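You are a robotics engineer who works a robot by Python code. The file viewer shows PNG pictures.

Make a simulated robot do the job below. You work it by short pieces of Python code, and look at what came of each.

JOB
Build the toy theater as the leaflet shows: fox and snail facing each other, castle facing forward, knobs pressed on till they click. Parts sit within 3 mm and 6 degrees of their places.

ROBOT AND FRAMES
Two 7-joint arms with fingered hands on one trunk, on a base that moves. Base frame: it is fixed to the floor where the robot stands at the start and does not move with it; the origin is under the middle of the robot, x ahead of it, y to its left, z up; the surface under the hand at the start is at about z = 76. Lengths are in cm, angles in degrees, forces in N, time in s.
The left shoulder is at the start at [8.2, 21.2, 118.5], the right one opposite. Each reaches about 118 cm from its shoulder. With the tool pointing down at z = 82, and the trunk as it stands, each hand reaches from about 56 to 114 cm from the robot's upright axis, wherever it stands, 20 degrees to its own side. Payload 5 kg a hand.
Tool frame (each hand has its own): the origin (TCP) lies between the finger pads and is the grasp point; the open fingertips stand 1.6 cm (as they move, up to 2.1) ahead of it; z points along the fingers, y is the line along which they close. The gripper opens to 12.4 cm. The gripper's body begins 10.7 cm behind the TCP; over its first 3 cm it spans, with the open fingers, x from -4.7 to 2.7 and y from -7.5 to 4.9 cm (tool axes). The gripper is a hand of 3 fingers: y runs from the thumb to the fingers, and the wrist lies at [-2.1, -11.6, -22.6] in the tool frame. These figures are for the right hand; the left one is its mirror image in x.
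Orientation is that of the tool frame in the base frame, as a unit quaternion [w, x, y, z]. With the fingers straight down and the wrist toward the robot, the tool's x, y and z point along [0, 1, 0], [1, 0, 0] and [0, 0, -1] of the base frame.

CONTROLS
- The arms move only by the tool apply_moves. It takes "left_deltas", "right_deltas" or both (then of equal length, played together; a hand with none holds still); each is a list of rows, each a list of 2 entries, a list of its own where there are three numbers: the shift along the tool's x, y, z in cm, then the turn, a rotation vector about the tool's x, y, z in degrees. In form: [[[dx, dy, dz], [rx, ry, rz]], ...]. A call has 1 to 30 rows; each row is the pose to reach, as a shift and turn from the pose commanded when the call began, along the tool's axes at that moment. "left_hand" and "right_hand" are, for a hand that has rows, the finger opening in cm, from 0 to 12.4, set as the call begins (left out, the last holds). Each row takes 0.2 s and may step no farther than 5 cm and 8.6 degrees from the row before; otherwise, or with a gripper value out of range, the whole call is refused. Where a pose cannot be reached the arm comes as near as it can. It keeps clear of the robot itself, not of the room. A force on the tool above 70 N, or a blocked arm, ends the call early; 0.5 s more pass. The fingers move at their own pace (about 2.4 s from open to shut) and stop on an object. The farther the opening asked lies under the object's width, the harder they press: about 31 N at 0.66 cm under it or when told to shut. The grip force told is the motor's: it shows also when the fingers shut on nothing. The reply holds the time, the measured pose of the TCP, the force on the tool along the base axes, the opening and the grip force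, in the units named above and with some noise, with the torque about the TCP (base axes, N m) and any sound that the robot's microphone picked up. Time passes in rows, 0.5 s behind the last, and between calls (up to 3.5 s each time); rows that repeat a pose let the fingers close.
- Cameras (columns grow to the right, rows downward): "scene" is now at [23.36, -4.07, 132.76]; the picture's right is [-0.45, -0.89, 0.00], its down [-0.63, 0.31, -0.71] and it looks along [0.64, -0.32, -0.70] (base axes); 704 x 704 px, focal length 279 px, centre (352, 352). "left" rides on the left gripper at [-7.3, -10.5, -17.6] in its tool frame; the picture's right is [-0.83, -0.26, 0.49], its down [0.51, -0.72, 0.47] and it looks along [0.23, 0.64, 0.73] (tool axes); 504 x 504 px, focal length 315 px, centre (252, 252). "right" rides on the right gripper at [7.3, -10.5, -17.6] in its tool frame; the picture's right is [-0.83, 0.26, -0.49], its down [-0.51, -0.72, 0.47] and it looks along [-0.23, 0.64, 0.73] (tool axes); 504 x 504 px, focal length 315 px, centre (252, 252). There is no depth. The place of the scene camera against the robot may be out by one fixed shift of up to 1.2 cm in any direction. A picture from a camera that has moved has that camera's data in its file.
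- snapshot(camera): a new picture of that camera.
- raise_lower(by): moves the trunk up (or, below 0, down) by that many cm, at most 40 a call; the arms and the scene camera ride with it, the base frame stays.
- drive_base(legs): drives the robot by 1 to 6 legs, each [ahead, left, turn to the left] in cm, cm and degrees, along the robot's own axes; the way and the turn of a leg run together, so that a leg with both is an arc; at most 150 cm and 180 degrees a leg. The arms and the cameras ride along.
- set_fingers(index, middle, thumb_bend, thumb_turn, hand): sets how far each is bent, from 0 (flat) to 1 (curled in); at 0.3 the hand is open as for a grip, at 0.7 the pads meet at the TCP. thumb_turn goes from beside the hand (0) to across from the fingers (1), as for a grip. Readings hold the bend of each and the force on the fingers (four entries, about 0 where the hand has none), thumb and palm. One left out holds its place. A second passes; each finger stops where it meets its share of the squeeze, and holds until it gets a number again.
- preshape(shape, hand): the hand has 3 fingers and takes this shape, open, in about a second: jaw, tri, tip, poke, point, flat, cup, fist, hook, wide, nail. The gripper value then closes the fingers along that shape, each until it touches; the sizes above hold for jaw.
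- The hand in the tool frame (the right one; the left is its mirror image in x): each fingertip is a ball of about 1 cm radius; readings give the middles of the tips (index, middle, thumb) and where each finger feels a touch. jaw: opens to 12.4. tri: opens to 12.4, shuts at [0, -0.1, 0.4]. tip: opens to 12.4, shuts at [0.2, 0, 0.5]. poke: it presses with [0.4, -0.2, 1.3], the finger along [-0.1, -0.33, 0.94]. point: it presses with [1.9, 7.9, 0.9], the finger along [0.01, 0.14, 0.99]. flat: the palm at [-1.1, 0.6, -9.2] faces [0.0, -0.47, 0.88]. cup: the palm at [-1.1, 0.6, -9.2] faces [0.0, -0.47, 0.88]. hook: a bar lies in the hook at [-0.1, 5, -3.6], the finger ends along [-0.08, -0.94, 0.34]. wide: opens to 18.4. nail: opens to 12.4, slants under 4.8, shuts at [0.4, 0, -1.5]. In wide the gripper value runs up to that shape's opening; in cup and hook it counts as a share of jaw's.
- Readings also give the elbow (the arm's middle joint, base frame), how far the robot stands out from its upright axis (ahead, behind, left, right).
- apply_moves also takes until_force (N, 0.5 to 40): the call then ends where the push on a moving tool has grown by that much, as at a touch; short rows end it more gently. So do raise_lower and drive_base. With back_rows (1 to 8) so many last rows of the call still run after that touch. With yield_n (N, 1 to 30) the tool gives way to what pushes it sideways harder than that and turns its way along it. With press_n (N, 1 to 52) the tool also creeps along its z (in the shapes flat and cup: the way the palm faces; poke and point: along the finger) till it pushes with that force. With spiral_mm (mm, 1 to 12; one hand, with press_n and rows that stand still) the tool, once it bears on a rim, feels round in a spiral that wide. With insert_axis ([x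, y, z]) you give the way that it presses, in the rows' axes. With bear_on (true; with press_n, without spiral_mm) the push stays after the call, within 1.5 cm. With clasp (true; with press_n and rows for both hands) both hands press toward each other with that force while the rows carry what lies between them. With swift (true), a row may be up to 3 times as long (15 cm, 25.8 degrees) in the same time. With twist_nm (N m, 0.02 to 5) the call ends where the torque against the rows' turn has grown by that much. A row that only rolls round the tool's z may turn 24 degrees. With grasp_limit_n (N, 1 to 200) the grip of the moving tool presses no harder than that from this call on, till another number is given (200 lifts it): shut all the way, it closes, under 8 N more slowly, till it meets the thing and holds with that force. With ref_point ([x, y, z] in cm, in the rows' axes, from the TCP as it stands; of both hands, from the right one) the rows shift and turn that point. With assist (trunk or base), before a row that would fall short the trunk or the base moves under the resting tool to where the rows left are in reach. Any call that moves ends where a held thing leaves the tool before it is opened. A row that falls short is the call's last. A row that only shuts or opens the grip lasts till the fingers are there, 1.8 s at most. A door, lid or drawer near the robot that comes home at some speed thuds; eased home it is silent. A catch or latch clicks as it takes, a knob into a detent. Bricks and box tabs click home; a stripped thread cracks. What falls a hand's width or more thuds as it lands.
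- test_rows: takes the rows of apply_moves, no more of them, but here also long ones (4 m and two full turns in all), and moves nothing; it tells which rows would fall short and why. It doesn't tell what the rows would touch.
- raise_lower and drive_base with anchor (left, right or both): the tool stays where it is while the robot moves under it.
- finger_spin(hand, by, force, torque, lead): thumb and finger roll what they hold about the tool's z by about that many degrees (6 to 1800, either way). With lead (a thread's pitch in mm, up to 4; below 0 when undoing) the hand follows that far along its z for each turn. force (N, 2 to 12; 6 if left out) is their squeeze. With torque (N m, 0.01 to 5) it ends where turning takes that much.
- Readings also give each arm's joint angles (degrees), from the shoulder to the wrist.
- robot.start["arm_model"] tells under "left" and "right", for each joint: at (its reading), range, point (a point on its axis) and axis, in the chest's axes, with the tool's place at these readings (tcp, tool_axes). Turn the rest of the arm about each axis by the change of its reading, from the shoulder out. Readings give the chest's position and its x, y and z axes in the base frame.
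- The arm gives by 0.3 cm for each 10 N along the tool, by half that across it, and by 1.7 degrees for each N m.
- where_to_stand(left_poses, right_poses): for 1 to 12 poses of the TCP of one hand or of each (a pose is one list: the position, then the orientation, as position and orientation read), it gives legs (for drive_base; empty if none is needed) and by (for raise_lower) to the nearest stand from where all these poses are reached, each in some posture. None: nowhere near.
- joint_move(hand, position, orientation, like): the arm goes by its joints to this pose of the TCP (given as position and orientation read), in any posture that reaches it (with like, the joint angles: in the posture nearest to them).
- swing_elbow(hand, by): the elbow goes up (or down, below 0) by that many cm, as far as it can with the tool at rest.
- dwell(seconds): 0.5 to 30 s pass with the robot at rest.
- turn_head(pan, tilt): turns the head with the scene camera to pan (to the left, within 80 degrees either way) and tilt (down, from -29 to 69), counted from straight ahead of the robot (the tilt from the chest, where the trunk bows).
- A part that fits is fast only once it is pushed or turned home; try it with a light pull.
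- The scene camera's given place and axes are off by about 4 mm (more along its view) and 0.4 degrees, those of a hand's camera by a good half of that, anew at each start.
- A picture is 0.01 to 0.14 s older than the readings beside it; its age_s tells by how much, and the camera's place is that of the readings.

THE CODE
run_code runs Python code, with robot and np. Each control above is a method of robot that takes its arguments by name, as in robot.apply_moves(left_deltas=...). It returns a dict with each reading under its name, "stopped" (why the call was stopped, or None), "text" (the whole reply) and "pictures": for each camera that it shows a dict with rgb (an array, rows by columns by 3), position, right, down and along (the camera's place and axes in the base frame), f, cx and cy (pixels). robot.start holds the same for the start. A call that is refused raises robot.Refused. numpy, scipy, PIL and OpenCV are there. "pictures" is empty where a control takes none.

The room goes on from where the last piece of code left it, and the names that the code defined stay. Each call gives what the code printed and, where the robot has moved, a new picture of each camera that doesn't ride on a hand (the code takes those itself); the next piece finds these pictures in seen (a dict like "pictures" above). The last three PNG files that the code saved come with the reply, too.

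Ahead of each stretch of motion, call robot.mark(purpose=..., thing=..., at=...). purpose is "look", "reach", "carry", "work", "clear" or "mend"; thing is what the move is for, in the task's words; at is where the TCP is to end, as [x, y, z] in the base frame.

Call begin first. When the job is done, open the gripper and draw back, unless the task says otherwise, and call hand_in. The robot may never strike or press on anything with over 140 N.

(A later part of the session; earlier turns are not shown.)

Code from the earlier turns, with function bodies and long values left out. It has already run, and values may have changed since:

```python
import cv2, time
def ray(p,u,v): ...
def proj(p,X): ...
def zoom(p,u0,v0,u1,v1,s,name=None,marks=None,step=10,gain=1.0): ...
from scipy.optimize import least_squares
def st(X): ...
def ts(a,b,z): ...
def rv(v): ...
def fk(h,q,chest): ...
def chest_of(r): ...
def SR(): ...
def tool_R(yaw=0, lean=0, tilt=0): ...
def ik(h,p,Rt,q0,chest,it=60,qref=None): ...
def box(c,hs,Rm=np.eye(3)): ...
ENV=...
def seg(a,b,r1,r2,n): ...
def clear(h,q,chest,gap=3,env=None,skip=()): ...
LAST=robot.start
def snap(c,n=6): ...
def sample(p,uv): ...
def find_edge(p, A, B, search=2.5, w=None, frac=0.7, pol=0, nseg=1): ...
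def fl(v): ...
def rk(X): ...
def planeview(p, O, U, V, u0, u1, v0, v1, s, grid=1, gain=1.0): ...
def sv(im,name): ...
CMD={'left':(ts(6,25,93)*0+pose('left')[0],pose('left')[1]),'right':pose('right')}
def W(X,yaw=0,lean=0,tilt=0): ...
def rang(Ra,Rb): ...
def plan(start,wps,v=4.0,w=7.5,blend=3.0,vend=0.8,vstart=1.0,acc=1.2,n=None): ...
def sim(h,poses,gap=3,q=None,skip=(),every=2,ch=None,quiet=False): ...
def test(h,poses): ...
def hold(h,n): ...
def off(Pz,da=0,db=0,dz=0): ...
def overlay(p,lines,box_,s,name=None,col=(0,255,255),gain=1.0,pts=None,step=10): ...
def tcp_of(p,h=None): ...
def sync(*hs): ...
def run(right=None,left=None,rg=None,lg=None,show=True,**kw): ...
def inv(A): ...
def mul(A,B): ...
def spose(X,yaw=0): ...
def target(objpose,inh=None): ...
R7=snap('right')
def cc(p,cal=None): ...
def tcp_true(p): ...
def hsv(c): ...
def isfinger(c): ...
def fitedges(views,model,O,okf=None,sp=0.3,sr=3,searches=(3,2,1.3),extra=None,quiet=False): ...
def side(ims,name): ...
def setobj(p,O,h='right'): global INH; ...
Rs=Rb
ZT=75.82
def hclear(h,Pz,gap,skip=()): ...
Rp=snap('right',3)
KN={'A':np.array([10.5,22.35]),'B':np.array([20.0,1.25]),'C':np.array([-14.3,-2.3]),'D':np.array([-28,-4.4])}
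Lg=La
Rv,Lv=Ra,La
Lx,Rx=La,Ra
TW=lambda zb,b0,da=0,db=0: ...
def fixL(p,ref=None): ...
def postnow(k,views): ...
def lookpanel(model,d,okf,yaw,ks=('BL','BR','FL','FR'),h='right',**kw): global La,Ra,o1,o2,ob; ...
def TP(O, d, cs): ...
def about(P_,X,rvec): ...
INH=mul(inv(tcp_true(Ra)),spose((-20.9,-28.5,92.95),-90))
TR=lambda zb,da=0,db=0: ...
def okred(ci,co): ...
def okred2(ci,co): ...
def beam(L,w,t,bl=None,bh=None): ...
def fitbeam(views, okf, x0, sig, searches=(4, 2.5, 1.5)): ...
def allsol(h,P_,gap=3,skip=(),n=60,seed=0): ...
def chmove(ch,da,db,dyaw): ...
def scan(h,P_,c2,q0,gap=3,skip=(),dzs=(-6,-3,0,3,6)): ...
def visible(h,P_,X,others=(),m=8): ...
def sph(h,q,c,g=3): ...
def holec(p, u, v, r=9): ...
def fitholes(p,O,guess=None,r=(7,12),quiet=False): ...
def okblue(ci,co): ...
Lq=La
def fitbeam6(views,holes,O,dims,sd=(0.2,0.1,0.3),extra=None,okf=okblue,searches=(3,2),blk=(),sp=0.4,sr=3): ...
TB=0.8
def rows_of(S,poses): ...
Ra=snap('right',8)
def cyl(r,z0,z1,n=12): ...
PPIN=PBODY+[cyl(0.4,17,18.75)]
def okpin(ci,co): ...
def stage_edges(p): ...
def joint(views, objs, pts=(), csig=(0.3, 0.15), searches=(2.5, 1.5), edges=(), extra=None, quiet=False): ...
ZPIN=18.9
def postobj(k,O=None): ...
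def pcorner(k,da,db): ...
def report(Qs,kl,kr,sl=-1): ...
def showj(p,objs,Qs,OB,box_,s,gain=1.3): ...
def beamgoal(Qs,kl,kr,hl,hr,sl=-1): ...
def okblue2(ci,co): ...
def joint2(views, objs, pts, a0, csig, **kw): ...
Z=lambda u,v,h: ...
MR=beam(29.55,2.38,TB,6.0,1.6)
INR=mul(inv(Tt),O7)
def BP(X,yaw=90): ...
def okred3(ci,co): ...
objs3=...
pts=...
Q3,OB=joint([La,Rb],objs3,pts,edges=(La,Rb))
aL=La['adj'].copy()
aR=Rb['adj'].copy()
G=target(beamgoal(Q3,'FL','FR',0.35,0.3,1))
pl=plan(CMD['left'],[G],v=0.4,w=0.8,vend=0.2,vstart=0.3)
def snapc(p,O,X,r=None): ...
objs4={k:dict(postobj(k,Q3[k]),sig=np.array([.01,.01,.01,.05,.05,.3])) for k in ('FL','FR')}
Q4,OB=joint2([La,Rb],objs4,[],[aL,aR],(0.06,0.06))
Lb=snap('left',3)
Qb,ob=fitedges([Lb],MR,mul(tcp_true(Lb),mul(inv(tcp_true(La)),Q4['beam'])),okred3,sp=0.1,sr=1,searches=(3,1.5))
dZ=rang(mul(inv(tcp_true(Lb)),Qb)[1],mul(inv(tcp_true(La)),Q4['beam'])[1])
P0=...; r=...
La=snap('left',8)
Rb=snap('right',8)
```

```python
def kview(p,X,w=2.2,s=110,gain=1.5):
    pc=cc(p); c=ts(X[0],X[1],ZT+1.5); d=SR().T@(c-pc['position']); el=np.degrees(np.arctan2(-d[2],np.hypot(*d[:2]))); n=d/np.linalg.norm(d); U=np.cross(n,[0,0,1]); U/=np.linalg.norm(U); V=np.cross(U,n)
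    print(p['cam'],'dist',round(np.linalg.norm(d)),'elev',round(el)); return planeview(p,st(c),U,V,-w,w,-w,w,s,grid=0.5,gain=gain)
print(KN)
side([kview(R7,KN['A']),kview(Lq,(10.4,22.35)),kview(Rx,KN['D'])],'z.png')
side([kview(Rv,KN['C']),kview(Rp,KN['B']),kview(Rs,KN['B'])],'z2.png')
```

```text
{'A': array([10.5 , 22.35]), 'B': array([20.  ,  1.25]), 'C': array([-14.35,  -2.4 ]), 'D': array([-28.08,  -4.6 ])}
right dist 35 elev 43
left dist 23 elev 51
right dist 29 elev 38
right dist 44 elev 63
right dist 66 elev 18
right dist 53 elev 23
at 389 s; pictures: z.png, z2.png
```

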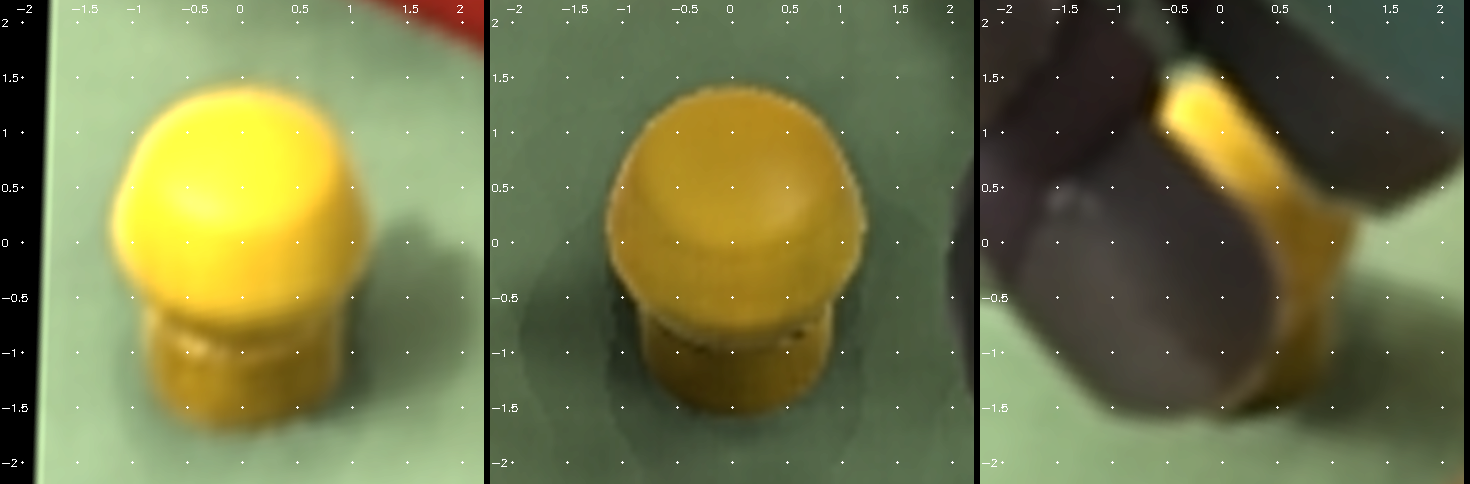

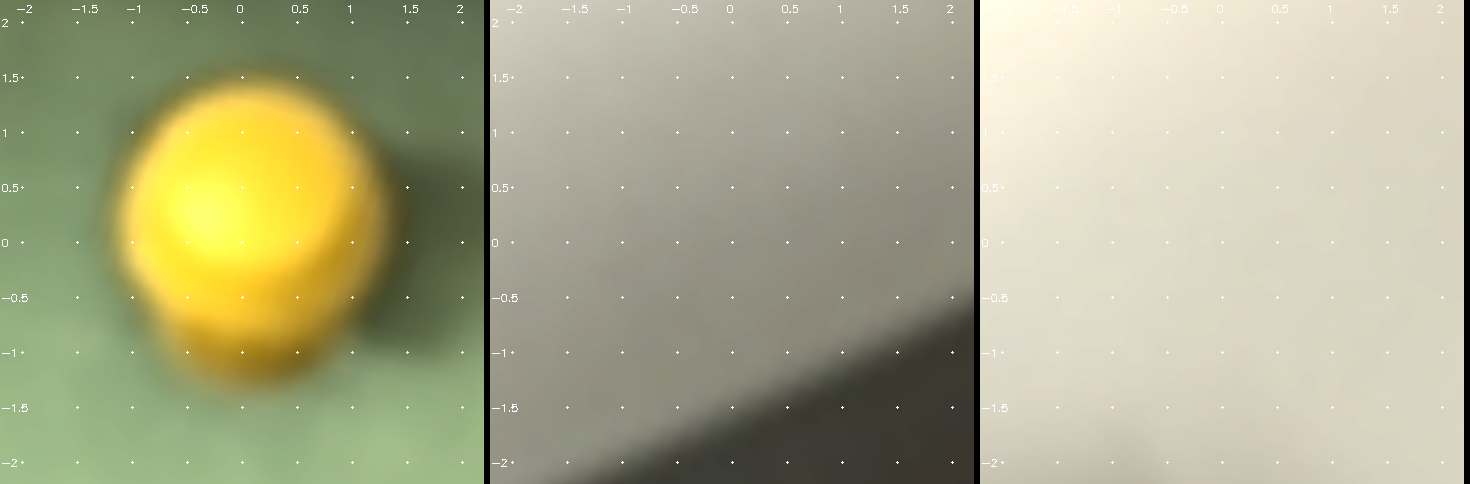

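```python
ENV['redb']=box([-8.2,0,96.08],[1.2,14.8,0.4]); ENV['redk']=box([-8.2,0,96.5],[1.2,3,0.8]); ch=chest_of(LAST); sync()
KN['A']=np.array([10.38,22.32]); ZK=1.78
def KG(h,X,yaw=0,lean=0,tilt=0):
    # tool pose with the knob's ridge centre at X
    Rm=tool_R(yaw,lean,tilt); return (ts(*X)-Rm@np.array([0.33 if h=='left' else -0.35,0.05,0.45]),Rm)
qL=np.array(LAST['left_joint angles'],float)
qa=np.array([95.0,38.7,-121.3,77.3,-137.0,31.7,-103.1])
print('A'); q=qa
for yaw in (-10,-20,-30,-40,-50,-60):
    P_=KG('left',(*KN['A'],ZT+ZK),yaw); q,e=ik('left',*P_,q,ch); P2=KG('left',(8.2,13.2,98.3),yaw); q2,e2=ik('left',*P2,q,ch)
    print(yaw,np.round(q),round(e,2),clear('left',q,ch,4.4,skip=('table','kA')),'| BL',np.round(q2),round(e2,2),clear('left',q2,ch,4.4,skip=('pBL','blue')))
print('B')
for tilt in (0,5,10,15,20):
  for lean in (-10,0,10):
    best=[]
    for yaw in (-90,-75,-60,-45,-30,-15,0,15,30,45,60,75,90):
        P_=KG('left',(*KN['B'],ZT+ZK),yaw,lean,-tilt*-1); best.append((hclear('left',P_,4.0,skip=('table','kB')),yaw))
    print(tilt,lean,sorted(best,reverse=True)[:3])
print(SR().T@(tool_R(0,0,15)@[2.1,-11.6,-22.6]))
```

```text
A
-10 [  96.   42. -122.   88. -144.   32. -103.] 0.0 [(1.0, 'wL'), (3.9, 'leaflet')] | BL [ 114.   42. -120.  106. -129.   48. -106.] 0.0 [(1.9, 'wL'), (16.6, 'leaflet')]
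-20 [  99.   41. -127.   87. -139.   22. -113.] 0.0 [(3.2, 'wL'), (4.9, 'leaflet')] | BL [ 119.   41. -128.  104. -124.   37. -115.] 0.0 [(2.0, 'wL'), (17.1, 'leaflet')]
-30 [ 103.   38. -136.   84. -131.   11. -122.] 0.0 [(4.3, 'stage'), (6.6, 'leaflet')] | BL [ 126.   36. -140.  103. -117.   22. -123.] 0.0 [(2.1, 'wL'), (17.9, 'leaflet')]
-40 [ 107.   34. -146.   82. -163.   -1.  -92.] 0.29 [(3.6, 'stage'), (8.2, 'leaflet')] | BL [ 129.   33. -146.  100.  -96.   12. -148.] 0.0 [(2.2, 'sky'), (19.1, 'leaflet')]
-50 [ 107.   34. -146.   78. -163.  -10. -100.] 0.65 [(2.8, 'stage'), (8.7, 'leaflet')] | BL [ 119.   42. -130.   99.  -90.   23. -171.] 0.9 [(1.9, 'sky'), (19.0, 'wall')]
-60 [ 106.   33. -146.   75. -163.  -18. -108.] 1.24 [(2.0, 'stage'), (9.1, 'leaflet')] | BL [ 126.   37. -146.   98. -163.   -8. -100.] 4.05 [(1.3, 'wL'), (17.0, 'leaflet')]
B
0 -10 [((-0.2, 'wall'), 90), ((-0.7, 'blue'), 75), ((-0.8, 'wall'), -75)]
0 0 [((0.5, 'blue'), 60), ((-0.1, 'wall'), -90), ((-0.5, 'wall'), 75)]
0 10 [((0.3, 'wall'), 60), ((0.3, 'wall'), 45), ((-0.4, 'blue'), 30)]
5 -10 [((0.6, 'blue'), -60), ((0.1, 'blue'), 75), ((-0.1, 'wall'), 90)]
5 0 [((1.6, 'wall'), 60), ((0.7, 'wall'), 45), ((0.1, 'blue'), 30)]
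5 10 [((-0.0, 'wall'), 45), ((-0.3, 'wall'), 15), ((-0.4, 'wall'), 30)]
10 -10 [((0.5, 'blue'), 75), ((0.2, 'wall'), -60), ((0.1, 'wall'), 90)]
10 0 [((1.3, 'wall'), 60), ((0.4, 'wall'), 45), ((-0.1, 'wall'), -90)]
10 10 [((-0.3, 'wall'), 45), ((-0.6, 'wall'), 0), ((-0.8, 'wall'), 30)]
15 -10 [((0.9, 'blue'), 75), ((0.7, 'wall'), 45), ((0.7, 'blue'), 60)]
15 0 [((0.4, 'wall'), 60), ((0.4, 'blue'), -75), ((0.1, 'blue'), -60)]
15 10 [((-0.7, 'wall'), 45), ((-0.8, 'wall'), -15), ((-1.3, 'wall'), 30)]
20 -10 [((1.6, 'blue'), 60), ((1.4, 'blue'), 75), ((0.3, 'wall'), 45)]
20 0 [((0.8, 'wall'), -60), ((0.8, 'wall'), -75), ((-0.1, 'wall'), -90)]
20 10 [((-0.7, 'blue'), -30), ((-1.1, 'wall'), 45), ((-1.3, 'blue'), -45)]
[-5.36  2.1  24.83]
at 389 s; pictures: none, as the robot has not moved
```

```python
Sa=snap('scene',8)
def drawsph(p,S,box_,s,gain=1.0):
    pc=cc(p); im=zoom(p,*box_,s,step=20,gain=gain); t=np.linspace(0,2*np.pi,40)
    for x in S:
        n=x[:3]-pc['position']; D=np.linalg.norm(n); n=n/D; U=np.cross(n,[0,0.1,1]); U/=np.linalg.norm(U); V=np.cross(n,U); r=x[3]/np.sqrt(max(1e-3,1-(x[3]/D)**2))
        uv=(proj(pc,x[:3]+r*(np.outer(np.cos(t),U)+np.outer(np.sin(t),V)))-box_[:2])*s
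        cv2.polylines(im,[np.round(uv).astype(np.int32)],True,(0,255,255),1,cv2.LINE_AA)
    return im
qR=np.array(LAST['right_joint angles'],float)
S_=sph('right',qR,ch,2.64)
side([drawsph(Sa,S_,(395,270,595,390),5),zoom(Sa,395,285,555,380,5,step=20)],'z.png')
# wall: plank seams seen from two cameras
sv(La['rgb'],'z2.png')
```

```text
at 389 s; pictures: z.png, z2.png
```

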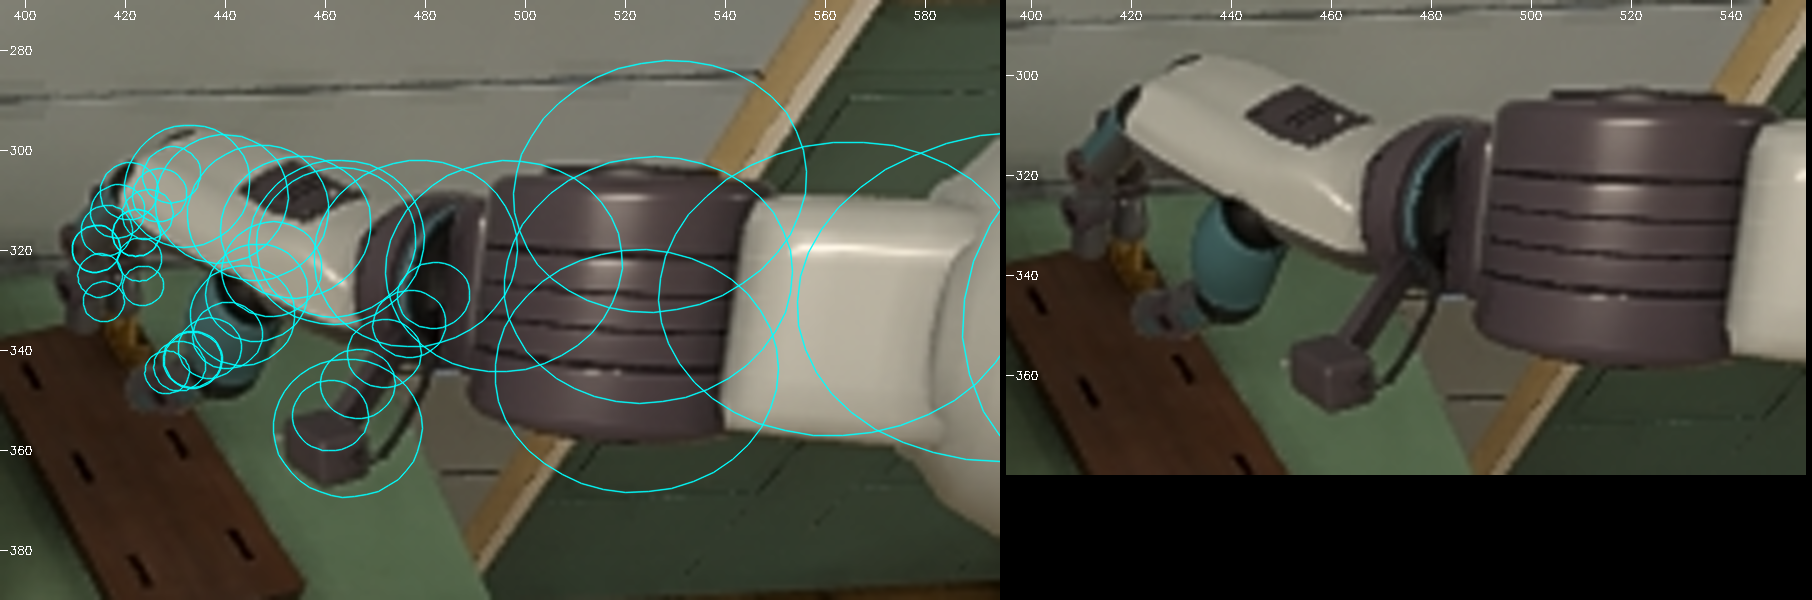

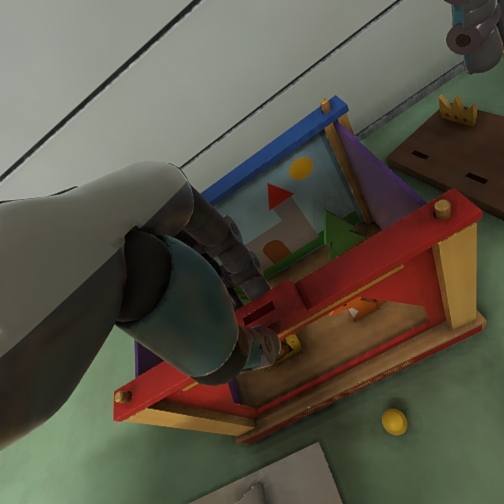

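```python
def seam(p,a,b):
    g=cv2.GaussianBlur(p['rgb'].astype(float).sum(2),(0,0),1); a=np.array(a,float);b=np.array(b,float); t=(b-a)/np.linalg.norm(b-a); n=np.array([-t[1],t[0]]); out=[]
    for s in np.linspace(0.1,0.9,9):
        c=a+(b-a)*s; ds=np.arange(-8,8,0.25); from scipy.ndimage import map_coordinates as mc
        v=mc(g,[c[1]+n[1]*ds-0.5,c[0]+n[0]*ds-0.5],order=1); out.append(c+n*ds[np.argmin(v)])
    return out
def onwall(p,uvs,aw):
    pc=cc(p); o=st(pc['position']); Z=[]
    for u,v in uvs:
        d=SR().T@ray(pc,u,v); Z.append(o+d*(aw-o[0])/d[0])
    Z=np.array(Z); return np.round([Z[:,1].mean(),Z[:,2].mean(),np.polyfit(Z[:,1],Z[:,2],1)[0]],2)
La['adj']=aL
s1=seam(La,(183,167),(400,0)); s2=seam(Lg,(45,195),(285,0)); s3=seam(La,(0,180),(200,0))
for aw in (25.5,26.5,27.5): print(aw,onwall(La,s1,aw),onwall(Lg,s2,aw),onwall(La,s3,aw))
def hand_sph(h,gap=3):
    g=gap/2+1
    S=[seg([0,-g,0.6],[0,-g*0.8-1.0,-2],1.05,1.35,3),seg([0,-g*0.8-1.0,-2],[0,-2.6-g*0.3,-5.3],1.3,1.5,3),seg([0,-2.7-g*0.2,-7],[-0.3,-2.6,-10],2.2,2.0,3),
       seg([0.85,g,0.6],[0.85,g*0.8+2.3,-1.5],1.0,1.15,3),seg([0.85,g*0.8+2.3,-1.5],[0.85,4.4,-6.3],1.15,1.3,4),
       seg([-1.6,g,0.6],[-1.6,g*0.8+2.3,-1.5],1.0,1.15,3),seg([-1.6,g*0.8+2.3,-1.5],[-1.6,4.4,-6.3],1.15,1.3,4),
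       seg([-0.4,3,-8.3],[-1.2,-3.5,-13],2.7,3.0,5),seg([-1.2,-3.5,-13],[-2.1,-8.3,-18.2],3.1,3.1,3),seg([0,-8,-17],[7.3,-10.5,-17.8],1.0,1.0,5),np.array([[7.5,-11.1,-18.3,1.8]])]
    S=np.vstack(S)
    if h=='left': S[:,0]*=-1
    return S
def arm_sph(h,q,chest):
    p,Rm,pts,axs=fk(h,q,chest); w=pts[5]; e=pts[3]; f=pts[4]; d=(w-f)/np.linalg.norm(w-f)
    return np.vstack([seg(w-axs[5]*1.7,w+axs[5]*1.7,4.0,4.0,3),seg(w-d*5,w-d*9,4.3,4.8,2),seg(w-d*15.5,w-d*19.5,7.2,7.2,2),seg(f,e,6,7.5,3),seg(e,pts[2],7,7,5)])
res=[]
for h,sg in (('left',1),('right',-1)):
  for tilt in (0,4,8):
    for lean in (-4,0,4):
      for yaw in (50,55,60,65,70,75):
        P_=KG(h,(*KN['B'],ZT+ZK),yaw*sg,lean*sg,tilt); q,e=ik(h,*P_,[100,20,-125,80,-115,75,-60] if h=='left' else [100,20,-125,80,65,-75,120],ch,it=100)
        c=clear(h,q,ch,4.0,skip=('table','kB')); res.append((min(c)[0],h,yaw*sg,lean*sg,tilt,c,np.round(q),round(e,2)))
for h in ('left','right'):
    for r_ in sorted([r for r in res if r[1]==h],key=lambda r:-r[0])[:7]: print(*r_)
```

```text
25.5 [-13.53  92.03  -0.  ] [-4.75 91.68 -0.  ] [  7.25 106.67  -0.  ]
26.5 [-13.69  91.51  -0.  ] [-4.55 91.35 -0.  ] [  7.56 106.48  -0.  ]
27.5 [-13.84  91.    -0.  ] [-4.34 91.02 -0.  ] [  7.87 106.3   -0.  ]
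1.6 left 70 -4 8 [(1.6, 'wall'), (1.6, 'blue')] [  91.    2. -117.   47. -110.   73.  -53.] 0.0
1.6 left 60 0 8 [(1.6, 'wall'), (2.0, 'blue')] [  91.    2. -118.   46. -109.   71.  -64.] 0.0
1.4 left 60 4 4 [(1.4, 'wall'), (1.9, 'blue')] [  90.   -2. -120.   40. -109.   75.  -67.] 0.0
1.3 left 65 0 4 [(1.8, 'wall'), (1.3, 'blue')] [  90.   -0. -119.   43. -110.   75.  -59.] 0.0
1.3 left 65 -4 8 [(2.3, 'blue'), (1.3, 'blue')] [  91.    4. -118.   49. -111.   71.  -55.] 0.0
1.2 left 65 4 0 [(1.2, 'wall'), (1.3, 'pBR')] [  89.   -5. -121.   35. -109.   78.  -64.] 0.0
1.2 left 55 0 8 [(1.2, 'wall'), (1.6, 'blue')] [  92.    3. -118.   48. -110.   69.  -67.] 0.0
1.5 right -70 4 8 [(1.5, 'wall'), (1.6, 'blue')] [  90.   -1. -117.   42.   71.  -74.  127.] 0.0
1.5 right -60 0 8 [(1.5, 'wall'), (2.0, 'blue')] [  90.   -2. -117.   41.   72.  -72.  116.] 0.0
1.4 right -60 -4 4 [(1.4, 'wall'), (1.4, 'pBL')] [  89.   -6. -119.   34.   72.  -76.  111.] 0.01
1.3 right -65 4 8 [(2.3, 'blue'), (1.3, 'blue')] [  90.   -0. -117.   45.   70.  -72.  124.] 0.0
1.2 right -55 0 8 [(1.2, 'wall'), (1.6, 'blue')] [  91.   -0. -118.   44.   70.  -70.  113.] 0.0
1.2 right -65 0 8 [(1.2, 'wall'), (2.4, 'blue')] [  89.   -3. -117.   38.   73.  -74.  118.] 0.0
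1.0 right -55 -4 4 [(1.1, 'wall'), (1.0, 'pBL')] [  90.   -5. -120.   38.   71.  -74.  110.] 0.0
at 389 s; pictures: none, as the robot has not moved
```

```python
from scipy.ndimage import map_coordinates as mcoord
TT=np.linspace(0,2*np.pi,49)[:-1]
def krings(K):
    rs,hs,rh,zh,rt,zt,top=K
    return [[(rs,0),(rs,hs)],[(rs-0.05,hs),(rh,zh),(rt,zt),(rt*0.55,zt+(top-zt)*0.72),(0.01,top)]]
KD=np.array([0.87,1.0,1.15,1.7,0.88,2.55,2.85])
def khulls(pc,O,K):
    out=[]
    for part in krings(K):
        X=np.vstack([np.c_[r*np.cos(TT),r*np.sin(TT),np.full(len(TT),z)] for r,z in part]); out.append(cv2.convexHull(proj(pc,X@O[1].T+O[0]).astype(np.float32))[:,0])
    return out
def hdist(H,uv):
    A=H.astype(float);B=np.roll(A,-1,0); e=B-A; L=np.linalg.norm(e,axis=1); k=L>1e-6; n=np.c_[e[k,1],-e[k,0]]/L[k,None]; A=A[k]
    if ((A.mean(0)-A[0])@n[0])>0: n=-n
    return ((uv[:,None,:]-A[None])*n[None]).sum(2).max(1)
def isyel(c):
    h,s,v=hsv(c); return 34<h<60 and s>0.68 and v>0.16
def okknob(ci,co):
    ho,so_,vo=hsv(co); return isyel(ci) and not (20<ho<60 and so_>0.55) and not isfinger(co)
def kcollect(p,O,K,search,okf):
    pc=cc(p); Hs=khulls(pc,O,K); out=[]; Wd=p['rgb'].shape[0]
    for j,H in enumerate(Hs):
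        H=H.astype(float); P_=np.vstack([H,H[:1]]); s=np.r_[0,np.cumsum(np.linalg.norm(np.diff(P_,axis=0),axis=1))]; f=lambda t: np.array([np.interp(t%s[-1],s,P_[:,0]),np.interp(t%s[-1],s,P_[:,1])])
        for t in np.arange(0,s[-1],2.0):
            c=f(t); tg=f(t+1)-f(t-1); tg/=np.linalg.norm(tg); no=np.array([tg[1],-tg[0]]); no*=np.sign(no@(c-H.mean(0)))
            if hdist(Hs[1-j],c[None])[0]<0.8 or c.min()<5 or c.max()>Wd-5: continue
            o=find_edge(p,c-tg*0.8,c+tg*0.8,search,frac=1.0)
            if not o or o[0][1]<5: continue
            uv=o[0][0]; ci,co=sample(p,np.array([uv-no*1.6,uv+no*1.8]))
            if okf(ci,co): out.append((p,j,uv,min(1,o[0][1]/15)))
    return out
def fitknob(views,O,sig=(0.3,0.3,0.3,3,3),K=None,ksig=None,okf=okknob,searches=(4,2.5,1.5),quiet=False):
    K=KD if K is None else K; pcs={id(p):cc(p) for p in views}; n=5+(7 if ksig is not None else 0); x=np.zeros(n); sg=np.r_[sig,ksig] if ksig is not None else np.array(sig,float)
    def mk(x):
        Rm=O[1]@rv([x[3],x[4],0]); c=O[0]+O[1]@[0,0,1.7]+O[1]@x[:3]; return (c-Rm@[0,0,1.7],Rm),(K+x[5:] if n>5 else K)
    for s in searches:
        Q,Kx=mk(x); ob=sum([kcollect(p,Q,Kx,s,okf) for p in views],[])
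        def res(x):
            Q,Kx=mk(x); r=[]
            for p in views:
                Hs=khulls(pcs[id(p)],Q,Kx)
                for j in (0,1):
                    o=[o for o in ob if o[0] is p and o[1]==j]
                    if o: v=hdist(Hs[j],np.array([a[2] for a in o]))*np.array([a[3] for a in o])/0.5; r.append(np.sign(v)*np.sqrt(2*np.log1p(v*v/2)))
            return np.concatenate(r+[x/sg])
        def jac(x):
            h=np.r_[0.02,0.02,0.02,0.7,0.7,np.full(n-5,0.02)]; return np.stack([(res(x+h[i]*np.eye(n)[i])-res(x-h[i]*np.eye(n)[i]))/(2*h[i]) for i in range(n)],1)
        so=least_squares(res,x,jac=jac,x_scale=sg,max_nfev=25); x=so.x
    Q,Kx=mk(x)
    if not quiet: print('knob n',[[sum(o[0] is p and o[1]==j for o in ob) for j in (0,1)] for p in views],'rms',round(0.5*np.std(so.fun[:len(ob)]),2),'base',st(Q[0]),'ridge',st(Q[0]+Q[1]@[0,0,1.7]),'lean(a,b)',np.degrees(SR().T@Q[1][:,2])[:2].round(1),'sd',np.sqrt(np.diag(np.linalg.inv(so.jac.T@so.jac)))[:5],Kx if n>5 else '')
    return Q,Kx,ob
def showk(p,Q,K=None,ob=(),r=None,size=520,gain=1.4,lines=()):
    pc=cc(p); Hs=khulls(pc,Q,KD if K is None else K); c=proj(pc,Q[0]+Q[1]@[0,0,0.7]); r=r or int(315*3.0/((Q[0]-pc['position'])@pc['along'])); Wd=p['rgb'].shape[0]
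    u0,v0=[int(np.clip(x-r,0,Wd-2*r)) for x in c]; s=max(2,size//(2*r)); im=overlay(p,list(lines),(u0,v0,u0+2*r,v0+2*r),s,gain=gain,col=(0,255,0))
    for H in Hs: cv2.polylines(im,[np.round(((H-[u0,v0])*s-0.5)*16).astype(np.int32)],True,(0,255,255),1,cv2.LINE_AA,4)
    for o in ob:
        if o[0] is p: cv2.circle(im,tuple(np.round((o[2]-[u0,v0])*s-0.5).astype(int).tolist()),2,(255,0,255),-1)
    return im
ims=[]
for p in (R7,Lq):
    Q,Kx,ob=fitknob([p],spose((*KN['A'],ZT)),sig=(.3,.3,.03,.1,.1),ksig=np.array([.05,.1,.05,.15,.08,.15,.15])); ims.append(showk(p,Q,Kx,ob))
side(ims,'z.png')
P0=CMD['left']; PA=KG('left',(*KN['A'],ZT+ZK),-22); PH=off(PA,0,0,2.6)
pl=hold('left',2)+plan(P0,[off(P0,0,0,5.5),W((2,16,103.5),-10),W((10,24,98),-22),PH],v=4.3,blend=[3,8,8],vstart=0.7,vend=0.8); print(len(pl))
q=sim('left',pl,gap=3.9,skip=('redb','redk','pros','kA','table'),every=3); test('left',pl)
```

```text
knob n [[2, 11]] rms 0.26 base [10.38 22.26 75.82] ridge [10.38 22.26 77.52] lean(a,b) [-0.  0.] sd [0.09 0.06 0.03 0.1  0.1 ] [0.85 1.   1.16 1.67 0.92 2.64 2.85]
knob n [[4, 8]] rms 0.11 base [10.38 22.39 75.82] ridge [10.38 22.39 77.52] lean(a,b) [-0.  0.] sd [0.03 0.08 0.03 0.1  0.1 ] [0.89 1.   1.15 1.66 0.88 2.55 2.85]
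18
    0 [-8.16  0.47 97.62] [ 111.   31. -119.  126. -140.   74.  -72.] 0.0 [(5.3, 'leaflet'), (12.7, 'leaflet')]
    3 [ -8.13   0.53 101.09] [ 114.   32. -118.  127. -137.   74.  -74.] 0.0 [(5.8, 'leaflet'), (16.1, 'leaflet')]
    6 [ -2.42   9.24 103.34] [ 119.   44. -121.  123. -133.   61.  -91.] 0.0 [(4.9, 'pFL'), (18.0, 'leaflet')]
    9 [  4.82  18.77 101.49] [ 120.   50. -125.  111. -125.   43. -114.] 0.0 [(3.4, 'pBL'), (18.8, 'leaflet')]
    12 [ 9.96 23.25 92.41] [ 113.   48. -129.   97. -120.   27. -130.] 0.0 [(6.2, 'blue'), (15.0, 'leaflet')]
    15 [10.18 22.35 83.43] [ 103.   44. -126.   91. -130.   24. -123.] 0.0 [(5.4, 'pBL'), (8.2, 'leaflet')]
    17 [10.21 22.03 80.65] [ 100.   43. -125.   89. -133.   23. -121.] 0.0 [(4.7, 'pFL'), (6.3, 'leaflet')]
sim left 18 rows hand (3.4, 'pBL', 9) arm (6.3, 'leaflet', 17) err 0.01 margin 17 q [ 100.   43. -125.   89. -133.   23. -121.]
test: every row is in reach
at 389 s; pictures: scene, z.png
```

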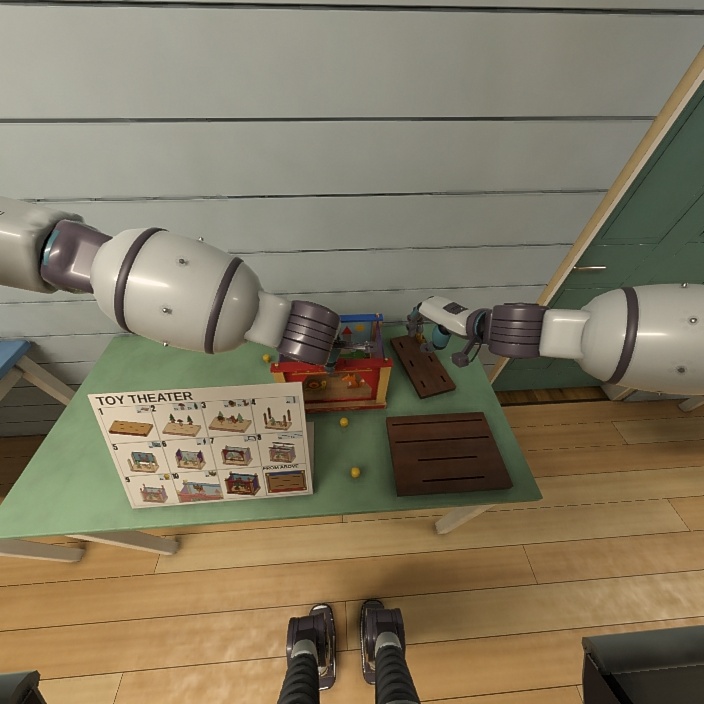

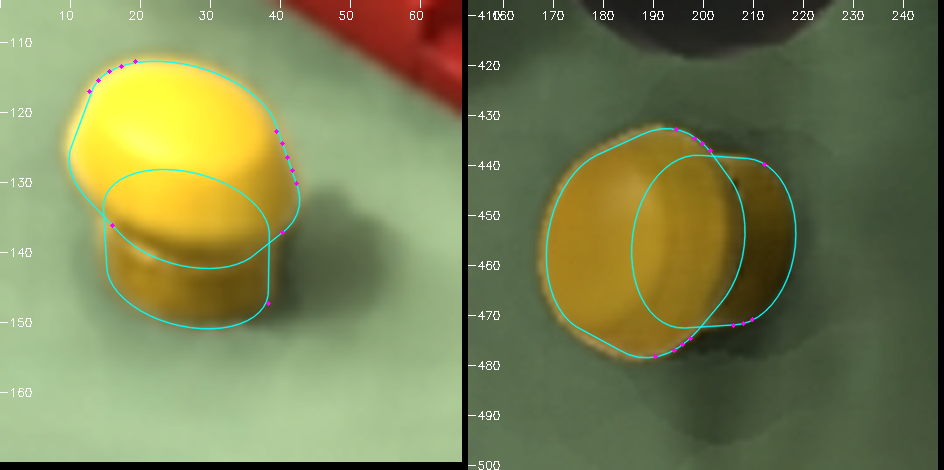

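```python
def isf2(c):
    h,s,v=hsv(c)
    if 60<h<145 and s>0.14: return False
    return (s<0.35 and v<0.42) or (150<h<205 and v<0.55) or v<0.06
def isyel(c):
    h,s,v=hsv(c); return 32<h<62 and s>0.55 and v>0.1
def okknob(ci,co):
    ho,so_,vo=hsv(co); return isyel(ci) and not (20<ho<56 and so_>0.5) and not isf2(co)
ims=[]
for p in (R7,Lq):
    Q,Kx,ob=fitknob([p],spose((*KN['A'],ZT)),sig=(.3,.3,.03,.1,.1),ksig=np.array([.05,.1,.05,.15,.08,.15,.15])); ims.append(showk(p,Q,Kx,ob))
side(ims,'z.png')
robot.mark(purpose='reach',thing='knob',at=fl(PA[0]))
r=run(left=pl,lg=3.9)
La=snap('left',8); side([La['rgb'],zoom(La,200,250,340,400,5,step=20,gain=1.4)],'z2.png')
```

```text
knob n [[5, 15]] rms 0.22 base [10.43 22.32 75.82] ridge [10.43 22.32 77.52] lean(a,b) [-0.  0.] sd [0.08 0.06 0.03 0.1  0.1 ] [0.94 0.98 1.16 1.75 0.91 2.57 2.85]
knob n [[11, 9]] rms 0.12 base [10.36 22.34 75.82] ridge [10.36 22.34 77.52] lean(a,b) [ 0. -0.] sd [0.02 0.06 0.03 0.1  0.1 ] [0.91 1.   1.15 1.62 0.88 2.55 2.85]
left at [10.18 22.3  80.93] err [-0.03  0.27  0.28] rot [0.02 0.   0.22]
t 394.1 stopped: None
  left F [ 0.15 -0.16 -0.7 ] T [0.02 0.05 0.  ] gap 3.81 grip 0.2 [0.0, 0.0, 0.0, 0.0, 0.0, 0.0] tips [[-0.82, 2.96, 0.48], [1.57, 3.0, 0.48], [-0.08, -3.09, 0.47]] touch None
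     q [98.0, 44.7, -121.9, 89.2, -132.8, 24.8, -123.5] [(1.1, 'kA'), (5.9, 'leaflet')]
at 394 s; pictures: scene, z.png, z2.png
```

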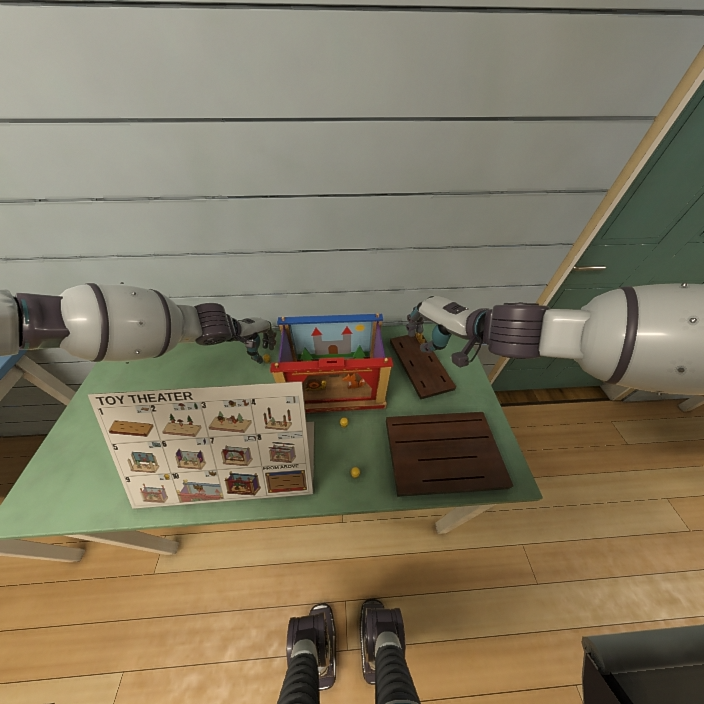

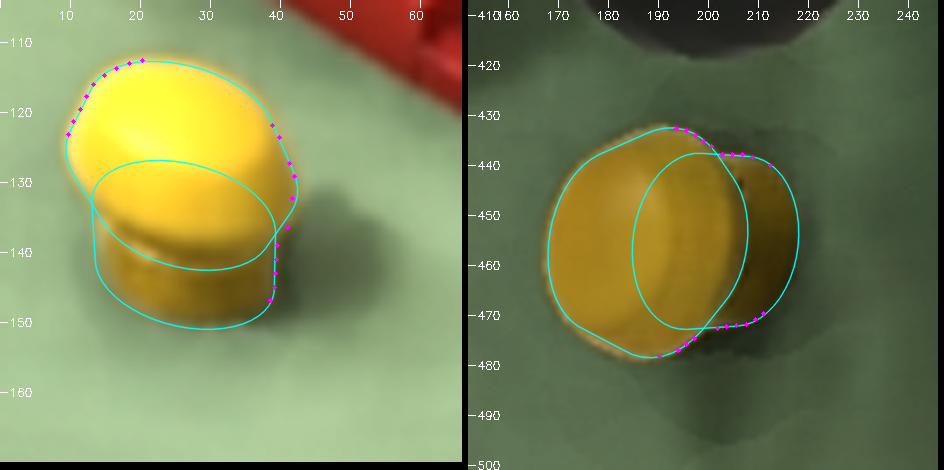

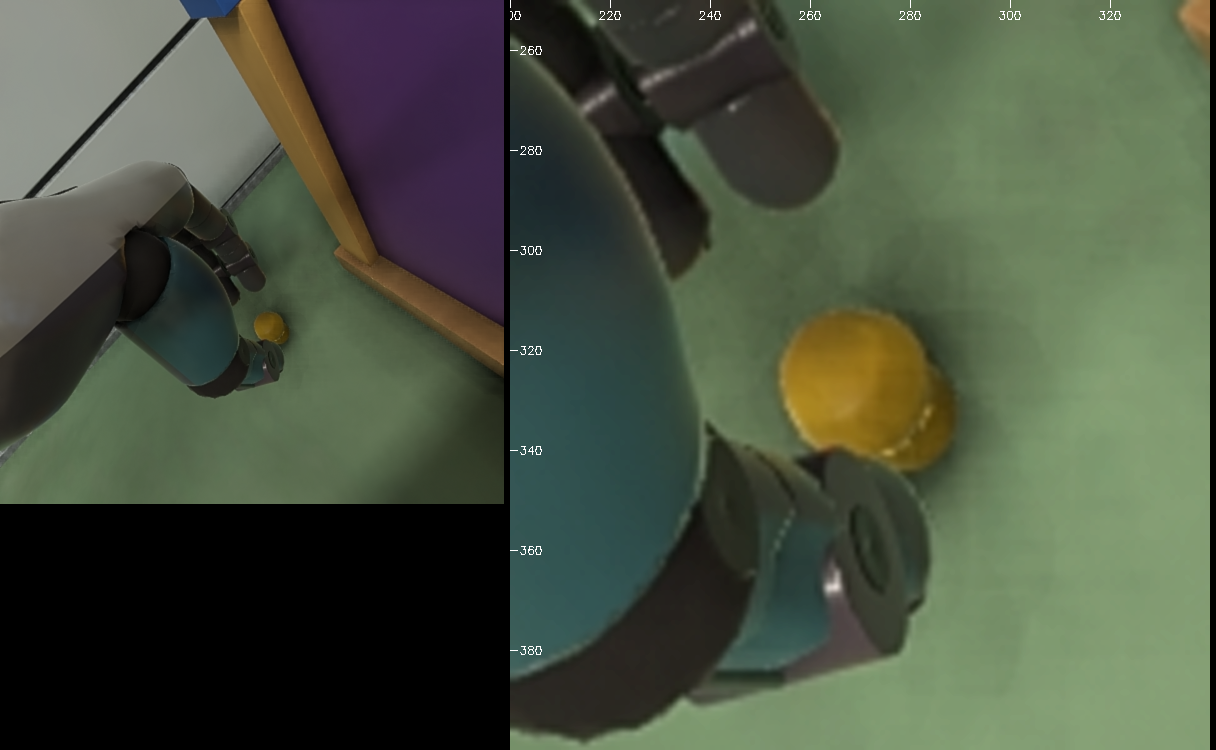

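```python
def kcollect(p,O,K,search,okf):
    pc=cc(p); Hs=khulls(pc,O,K); out=[]; Wd=p['rgb'].shape[0]; im=p['rgb'].astype(float); ds=np.arange(-search-3,search+3.01,0.25)
    for j,H in enumerate(Hs):
        H=H.astype(float); P_=np.vstack([H,H[:1]]); s=np.r_[0,np.cumsum(np.linalg.norm(np.diff(P_,axis=0),axis=1))]; f=lambda t: np.array([np.interp(t%s[-1],s,P_[:,0]),np.interp(t%s[-1],s,P_[:,1])])
        for t in np.arange(0,s[-1],2.0):
            c=f(t); tg=f(t+1)-f(t-1); tg/=np.linalg.norm(tg); no=np.array([tg[1],-tg[0]]); no*=np.sign(no@(c-H.mean(0)))
            if hdist(Hs[1-j],c[None])[0]<0.8 or c.min()<5 or c.max()>Wd-5: continue
            C=np.stack([mcoord(im[...,k],[c[1]+no[1]*ds-0.5,c[0]+no[0]*ds-0.5],order=1,mode='nearest') for k in range(3)],1)
            ch_=C/(C.sum(1,keepdims=True)+15); g=np.linalg.norm(ch_[6:]-ch_[:-6],axis=1); d2=ds[3:-3]; g[np.abs(d2)>search]=0; i=int(np.argmax(g))+3
            if g.max()<0.035: continue
            ci,co=C[i-8],C[i+8]
            if not okf(ci,co): continue
            a=(C[i-8:i+9]-co)@(ci-co)/((ci-co)@(ci-co)); e=ds[i-8]+0.25*(np.clip(a,0,1).sum()-0.5)
            out.append((p,j,c+no*e,1.0))
    return out
KD=np.array([0.89,1.0,1.15,1.68,0.88,2.55,2.85]); ims=[]
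for p in (R7,Lq,La):
    Q,Kx,ob=fitknob([p],spose((*KN['A'],ZT)),sig=(.3,.3,.03,.1,.1),ksig=np.array([.05,.1,.05,.15,.08,.15,.15]),searches=(5,3,2)); ims.append(showk(p,Q,Kx,ob))
side(ims,'z.png')
```

```text
knob n [[5, 17]] rms 0.29 base [10.45 22.32 75.82] ridge [10.45 22.32 77.52] lean(a,b) [-0.  0.] sd [0.08 0.06 0.03 0.1  0.1 ] [0.89 0.99 1.15 1.69 0.9  2.58 2.85]
knob n [[7, 23]] rms 0.16 base [10.36 22.31 75.82] ridge [10.36 22.31 77.52] lean(a,b) [-0.  0.] sd [0.02 0.05 0.03 0.1  0.1 ] [0.9  1.   1.18 1.67 0.91 2.53 2.85]
knob n [[3, 17]] rms 0.19 base [10.51 22.33 75.82] ridge [10.51 22.33 77.52] lean(a,b) [-0.  0.] sd [0.05 0.02 0.03 0.1  0.1 ] [0.84 1.   1.15 1.66 0.92 2.55 2.85]
at 394 s; pictures: z.png
```

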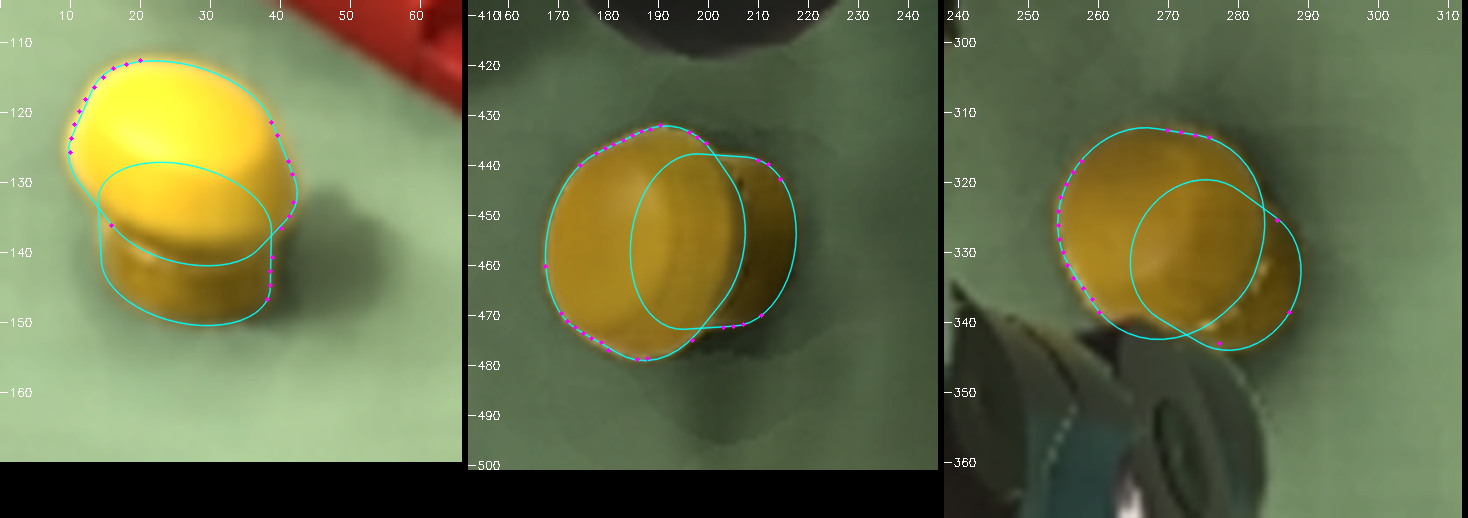

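```python
d_=list(fitknob.__defaults__); d_[3]=lambda ci,co: okknob(ci,co); fitknob.__defaults__=tuple(d_); ims=[]
for p in (R7,Lq,La):
    Q,Kx,ob=fitknob([p],spose((*KN['A'],ZT)),sig=(.3,.3,.03,.1,.1),ksig=np.array([.05,.1,.05,.15,.08,.15,.15]),searches=(5,3,2)); ims.append(showk(p,Q,Kx,ob))
side(ims,'z.png')
KD=np.array([0.88,1.0,1.16,1.68,0.9,2.55,2.85])
Q,_,ob=fitknob([La],spose((*KN['A'],ZT+0.03)),sig=(.3,.3,.03,.1,.1),searches=(5,3,2))
kA=st(Q[0]); PA=KG('left',(kA[0],kA[1],kA[2]+ZK),-22); CMD['left']=tcp_of(La)
pl=plan(CMD['left'],[off(PA,0,0,1.2),PA],v=0.9,vend=0.25,vstart=0.6,blend=0.6); print(len(pl))
r=run(left=pl)
La=snap('left',8); Q,_,ob=fitknob([La],Q,sig=(.3,.3,.03,.1,.1),searches=(4,2)); Z=mul(inv(tcp_of(La)),Q); print('ridge in tool',Z[0]+Z[1]@[0,0,1.7])
side([showk(La,Q,ob=ob)],'z2.png')
```

```text
knob n [[21, 34]] rms 0.26 base [10.44 22.31 75.82] ridge [10.44 22.31 77.52] lean(a,b) [-0.  0.] sd [0.03 0.02 0.03 0.1  0.1 ] [0.87 0.98 1.15 1.7  0.9  2.6  2.85]
knob n [[26, 47]] rms 0.2 base [10.37 22.34 75.82] ridge [10.37 22.34 77.52] lean(a,b) [-0.  0.] sd [0.01 0.03 0.03 0.1  0.1 ] [0.9  1.   1.17 1.71 0.89 2.59 2.85]
knob n [[17, 32]] rms 0.34 base [10.53 22.32 75.82] ridge [10.53 22.32 77.52] lean(a,b) [-0.  0.] sd [0.04 0.01 0.03 0.1  0.1 ] [0.87 1.   1.14 1.74 0.91 2.53 2.85]
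knob n [[18, 31]] rms 0.35 base [10.52 22.32 75.84] ridge [10.52 22.32 77.54] lean(a,b) [-0.  0.] sd [0.02 0.01 0.03 0.1  0.1 ] 
4
left at [10.41 21.89 78.  ] err [ 0.06 -0.15 -0.07] rot [ 0.03 -0.08 -0.24]
t 395.3 stopped: None
  left F [ 0.22 -0.04  0.2 ] T [-0.01  0.02  0.01] gap 3.81 grip 0.1 [0.0, 0.0, 0.0, 0.1, 0.0, 0.1] tips [[-0.82, 2.96, 0.48], [1.57, 3.0, 0.48], [-0.08, -3.09, 0.47]] touch None
     q [94.6, 42.9, -120.9, 85.9, -134.7, 23.1, -123.1] [(0.4, 'table'), (4.1, 'leaflet')]
knob n [[19, 26]] rms 0.54 base [10.62 22.33 75.84] ridge [10.62 22.33 77.54] lean(a,b) [ 0. -0.] sd [0.02 0.01 0.03 0.1  0.1 ] 
ridge in tool [0.48 0.03 0.46]
at 395 s; pictures: scene, z.png, z2.png
```

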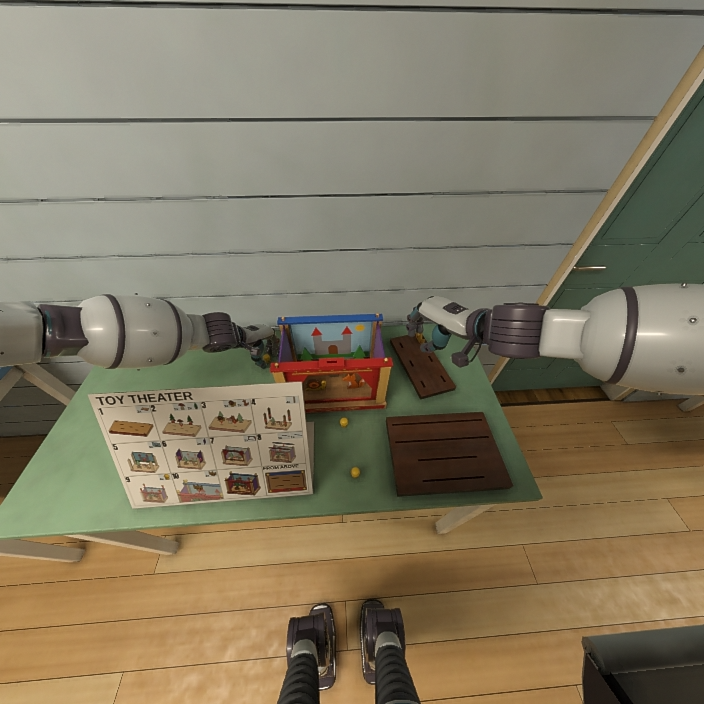

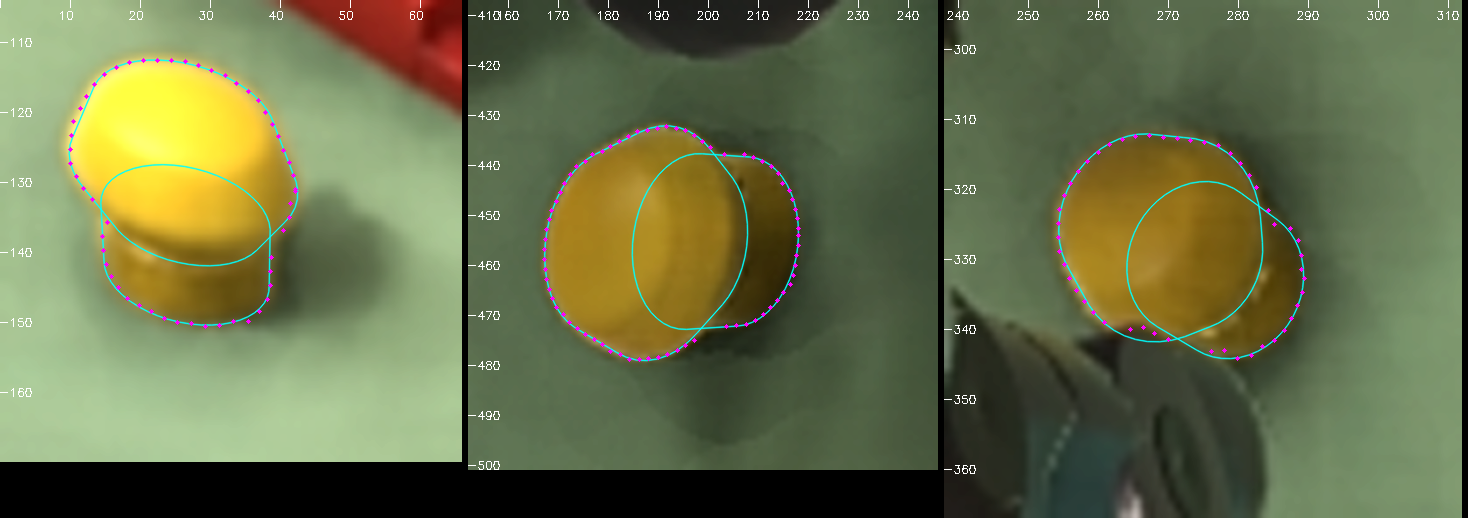

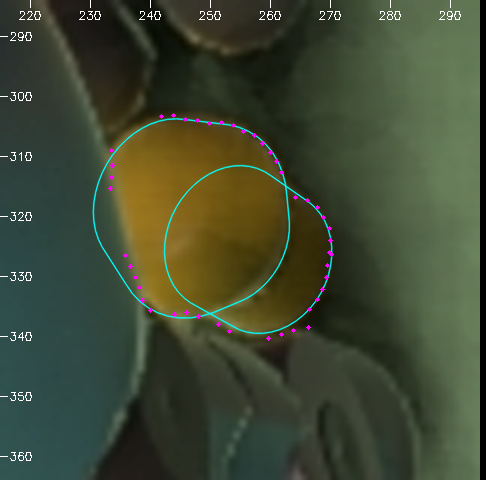

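```python
r=run(left=hold('left',4),lg=0,grasp_limit_n=20)
La=snap('left',8)
def ownok(p,poly):
    poly=np.array(poly,np.float32)
    return poly
Q2k,_,ob=fitknob([La],Q,sig=(.2,.2,.1,3,3),searches=(4,2)); Z=mul(inv(tcp_of(La)),Q2k); print('ridge in tool',Z[0]+Z[1]@[0,0,1.7],'base',Z[0])
side([showk(La,Q2k,ob=ob,size=800,gain=2),zoom(La,210,280,290,360,10,gain=2)],'z.png')
```

```text
left at [10.39 21.91 78.  ] err [-0.02  0.02  0.  ] rot [ 0.   -0.02  0.03]
t 397.4 stopped: None
  left F [ 0.04 -0.13  0.1 ] T [0.   0.   0.07] gap 0.56 grip 15.6 [8.4, 11.1, 0.0, 0.0, 12.5, 0.0] tips [[-0.79, 0.6, 0.42], [1.49, 1.15, 0.63], [-0.15, -1.5, 0.24]] touch [[-0.31, 0.27, 0.27], [1.08, 0.89, 0.46], [0.25, -0.74, 0.38]]
     q [94.6, 43.0, -120.9, 85.9, -134.8, 23.1, -123.0] [(-0.6, 'kA'), (4.1, 'leaflet')]
knob n [[0, 4]] rms 0.73 base [10.43 22.35 75.8 ] ridge [10.42 22.35 77.5 ] lean(a,b) [-0.1  0.1] sd [0.08 0.04 0.09 2.99 3.  ] 
ridge in tool [ 0.42 -0.14  0.5 ] base [ 0.41 -0.14  2.2 ]
at 397 s; pictures: scene, z.png
```

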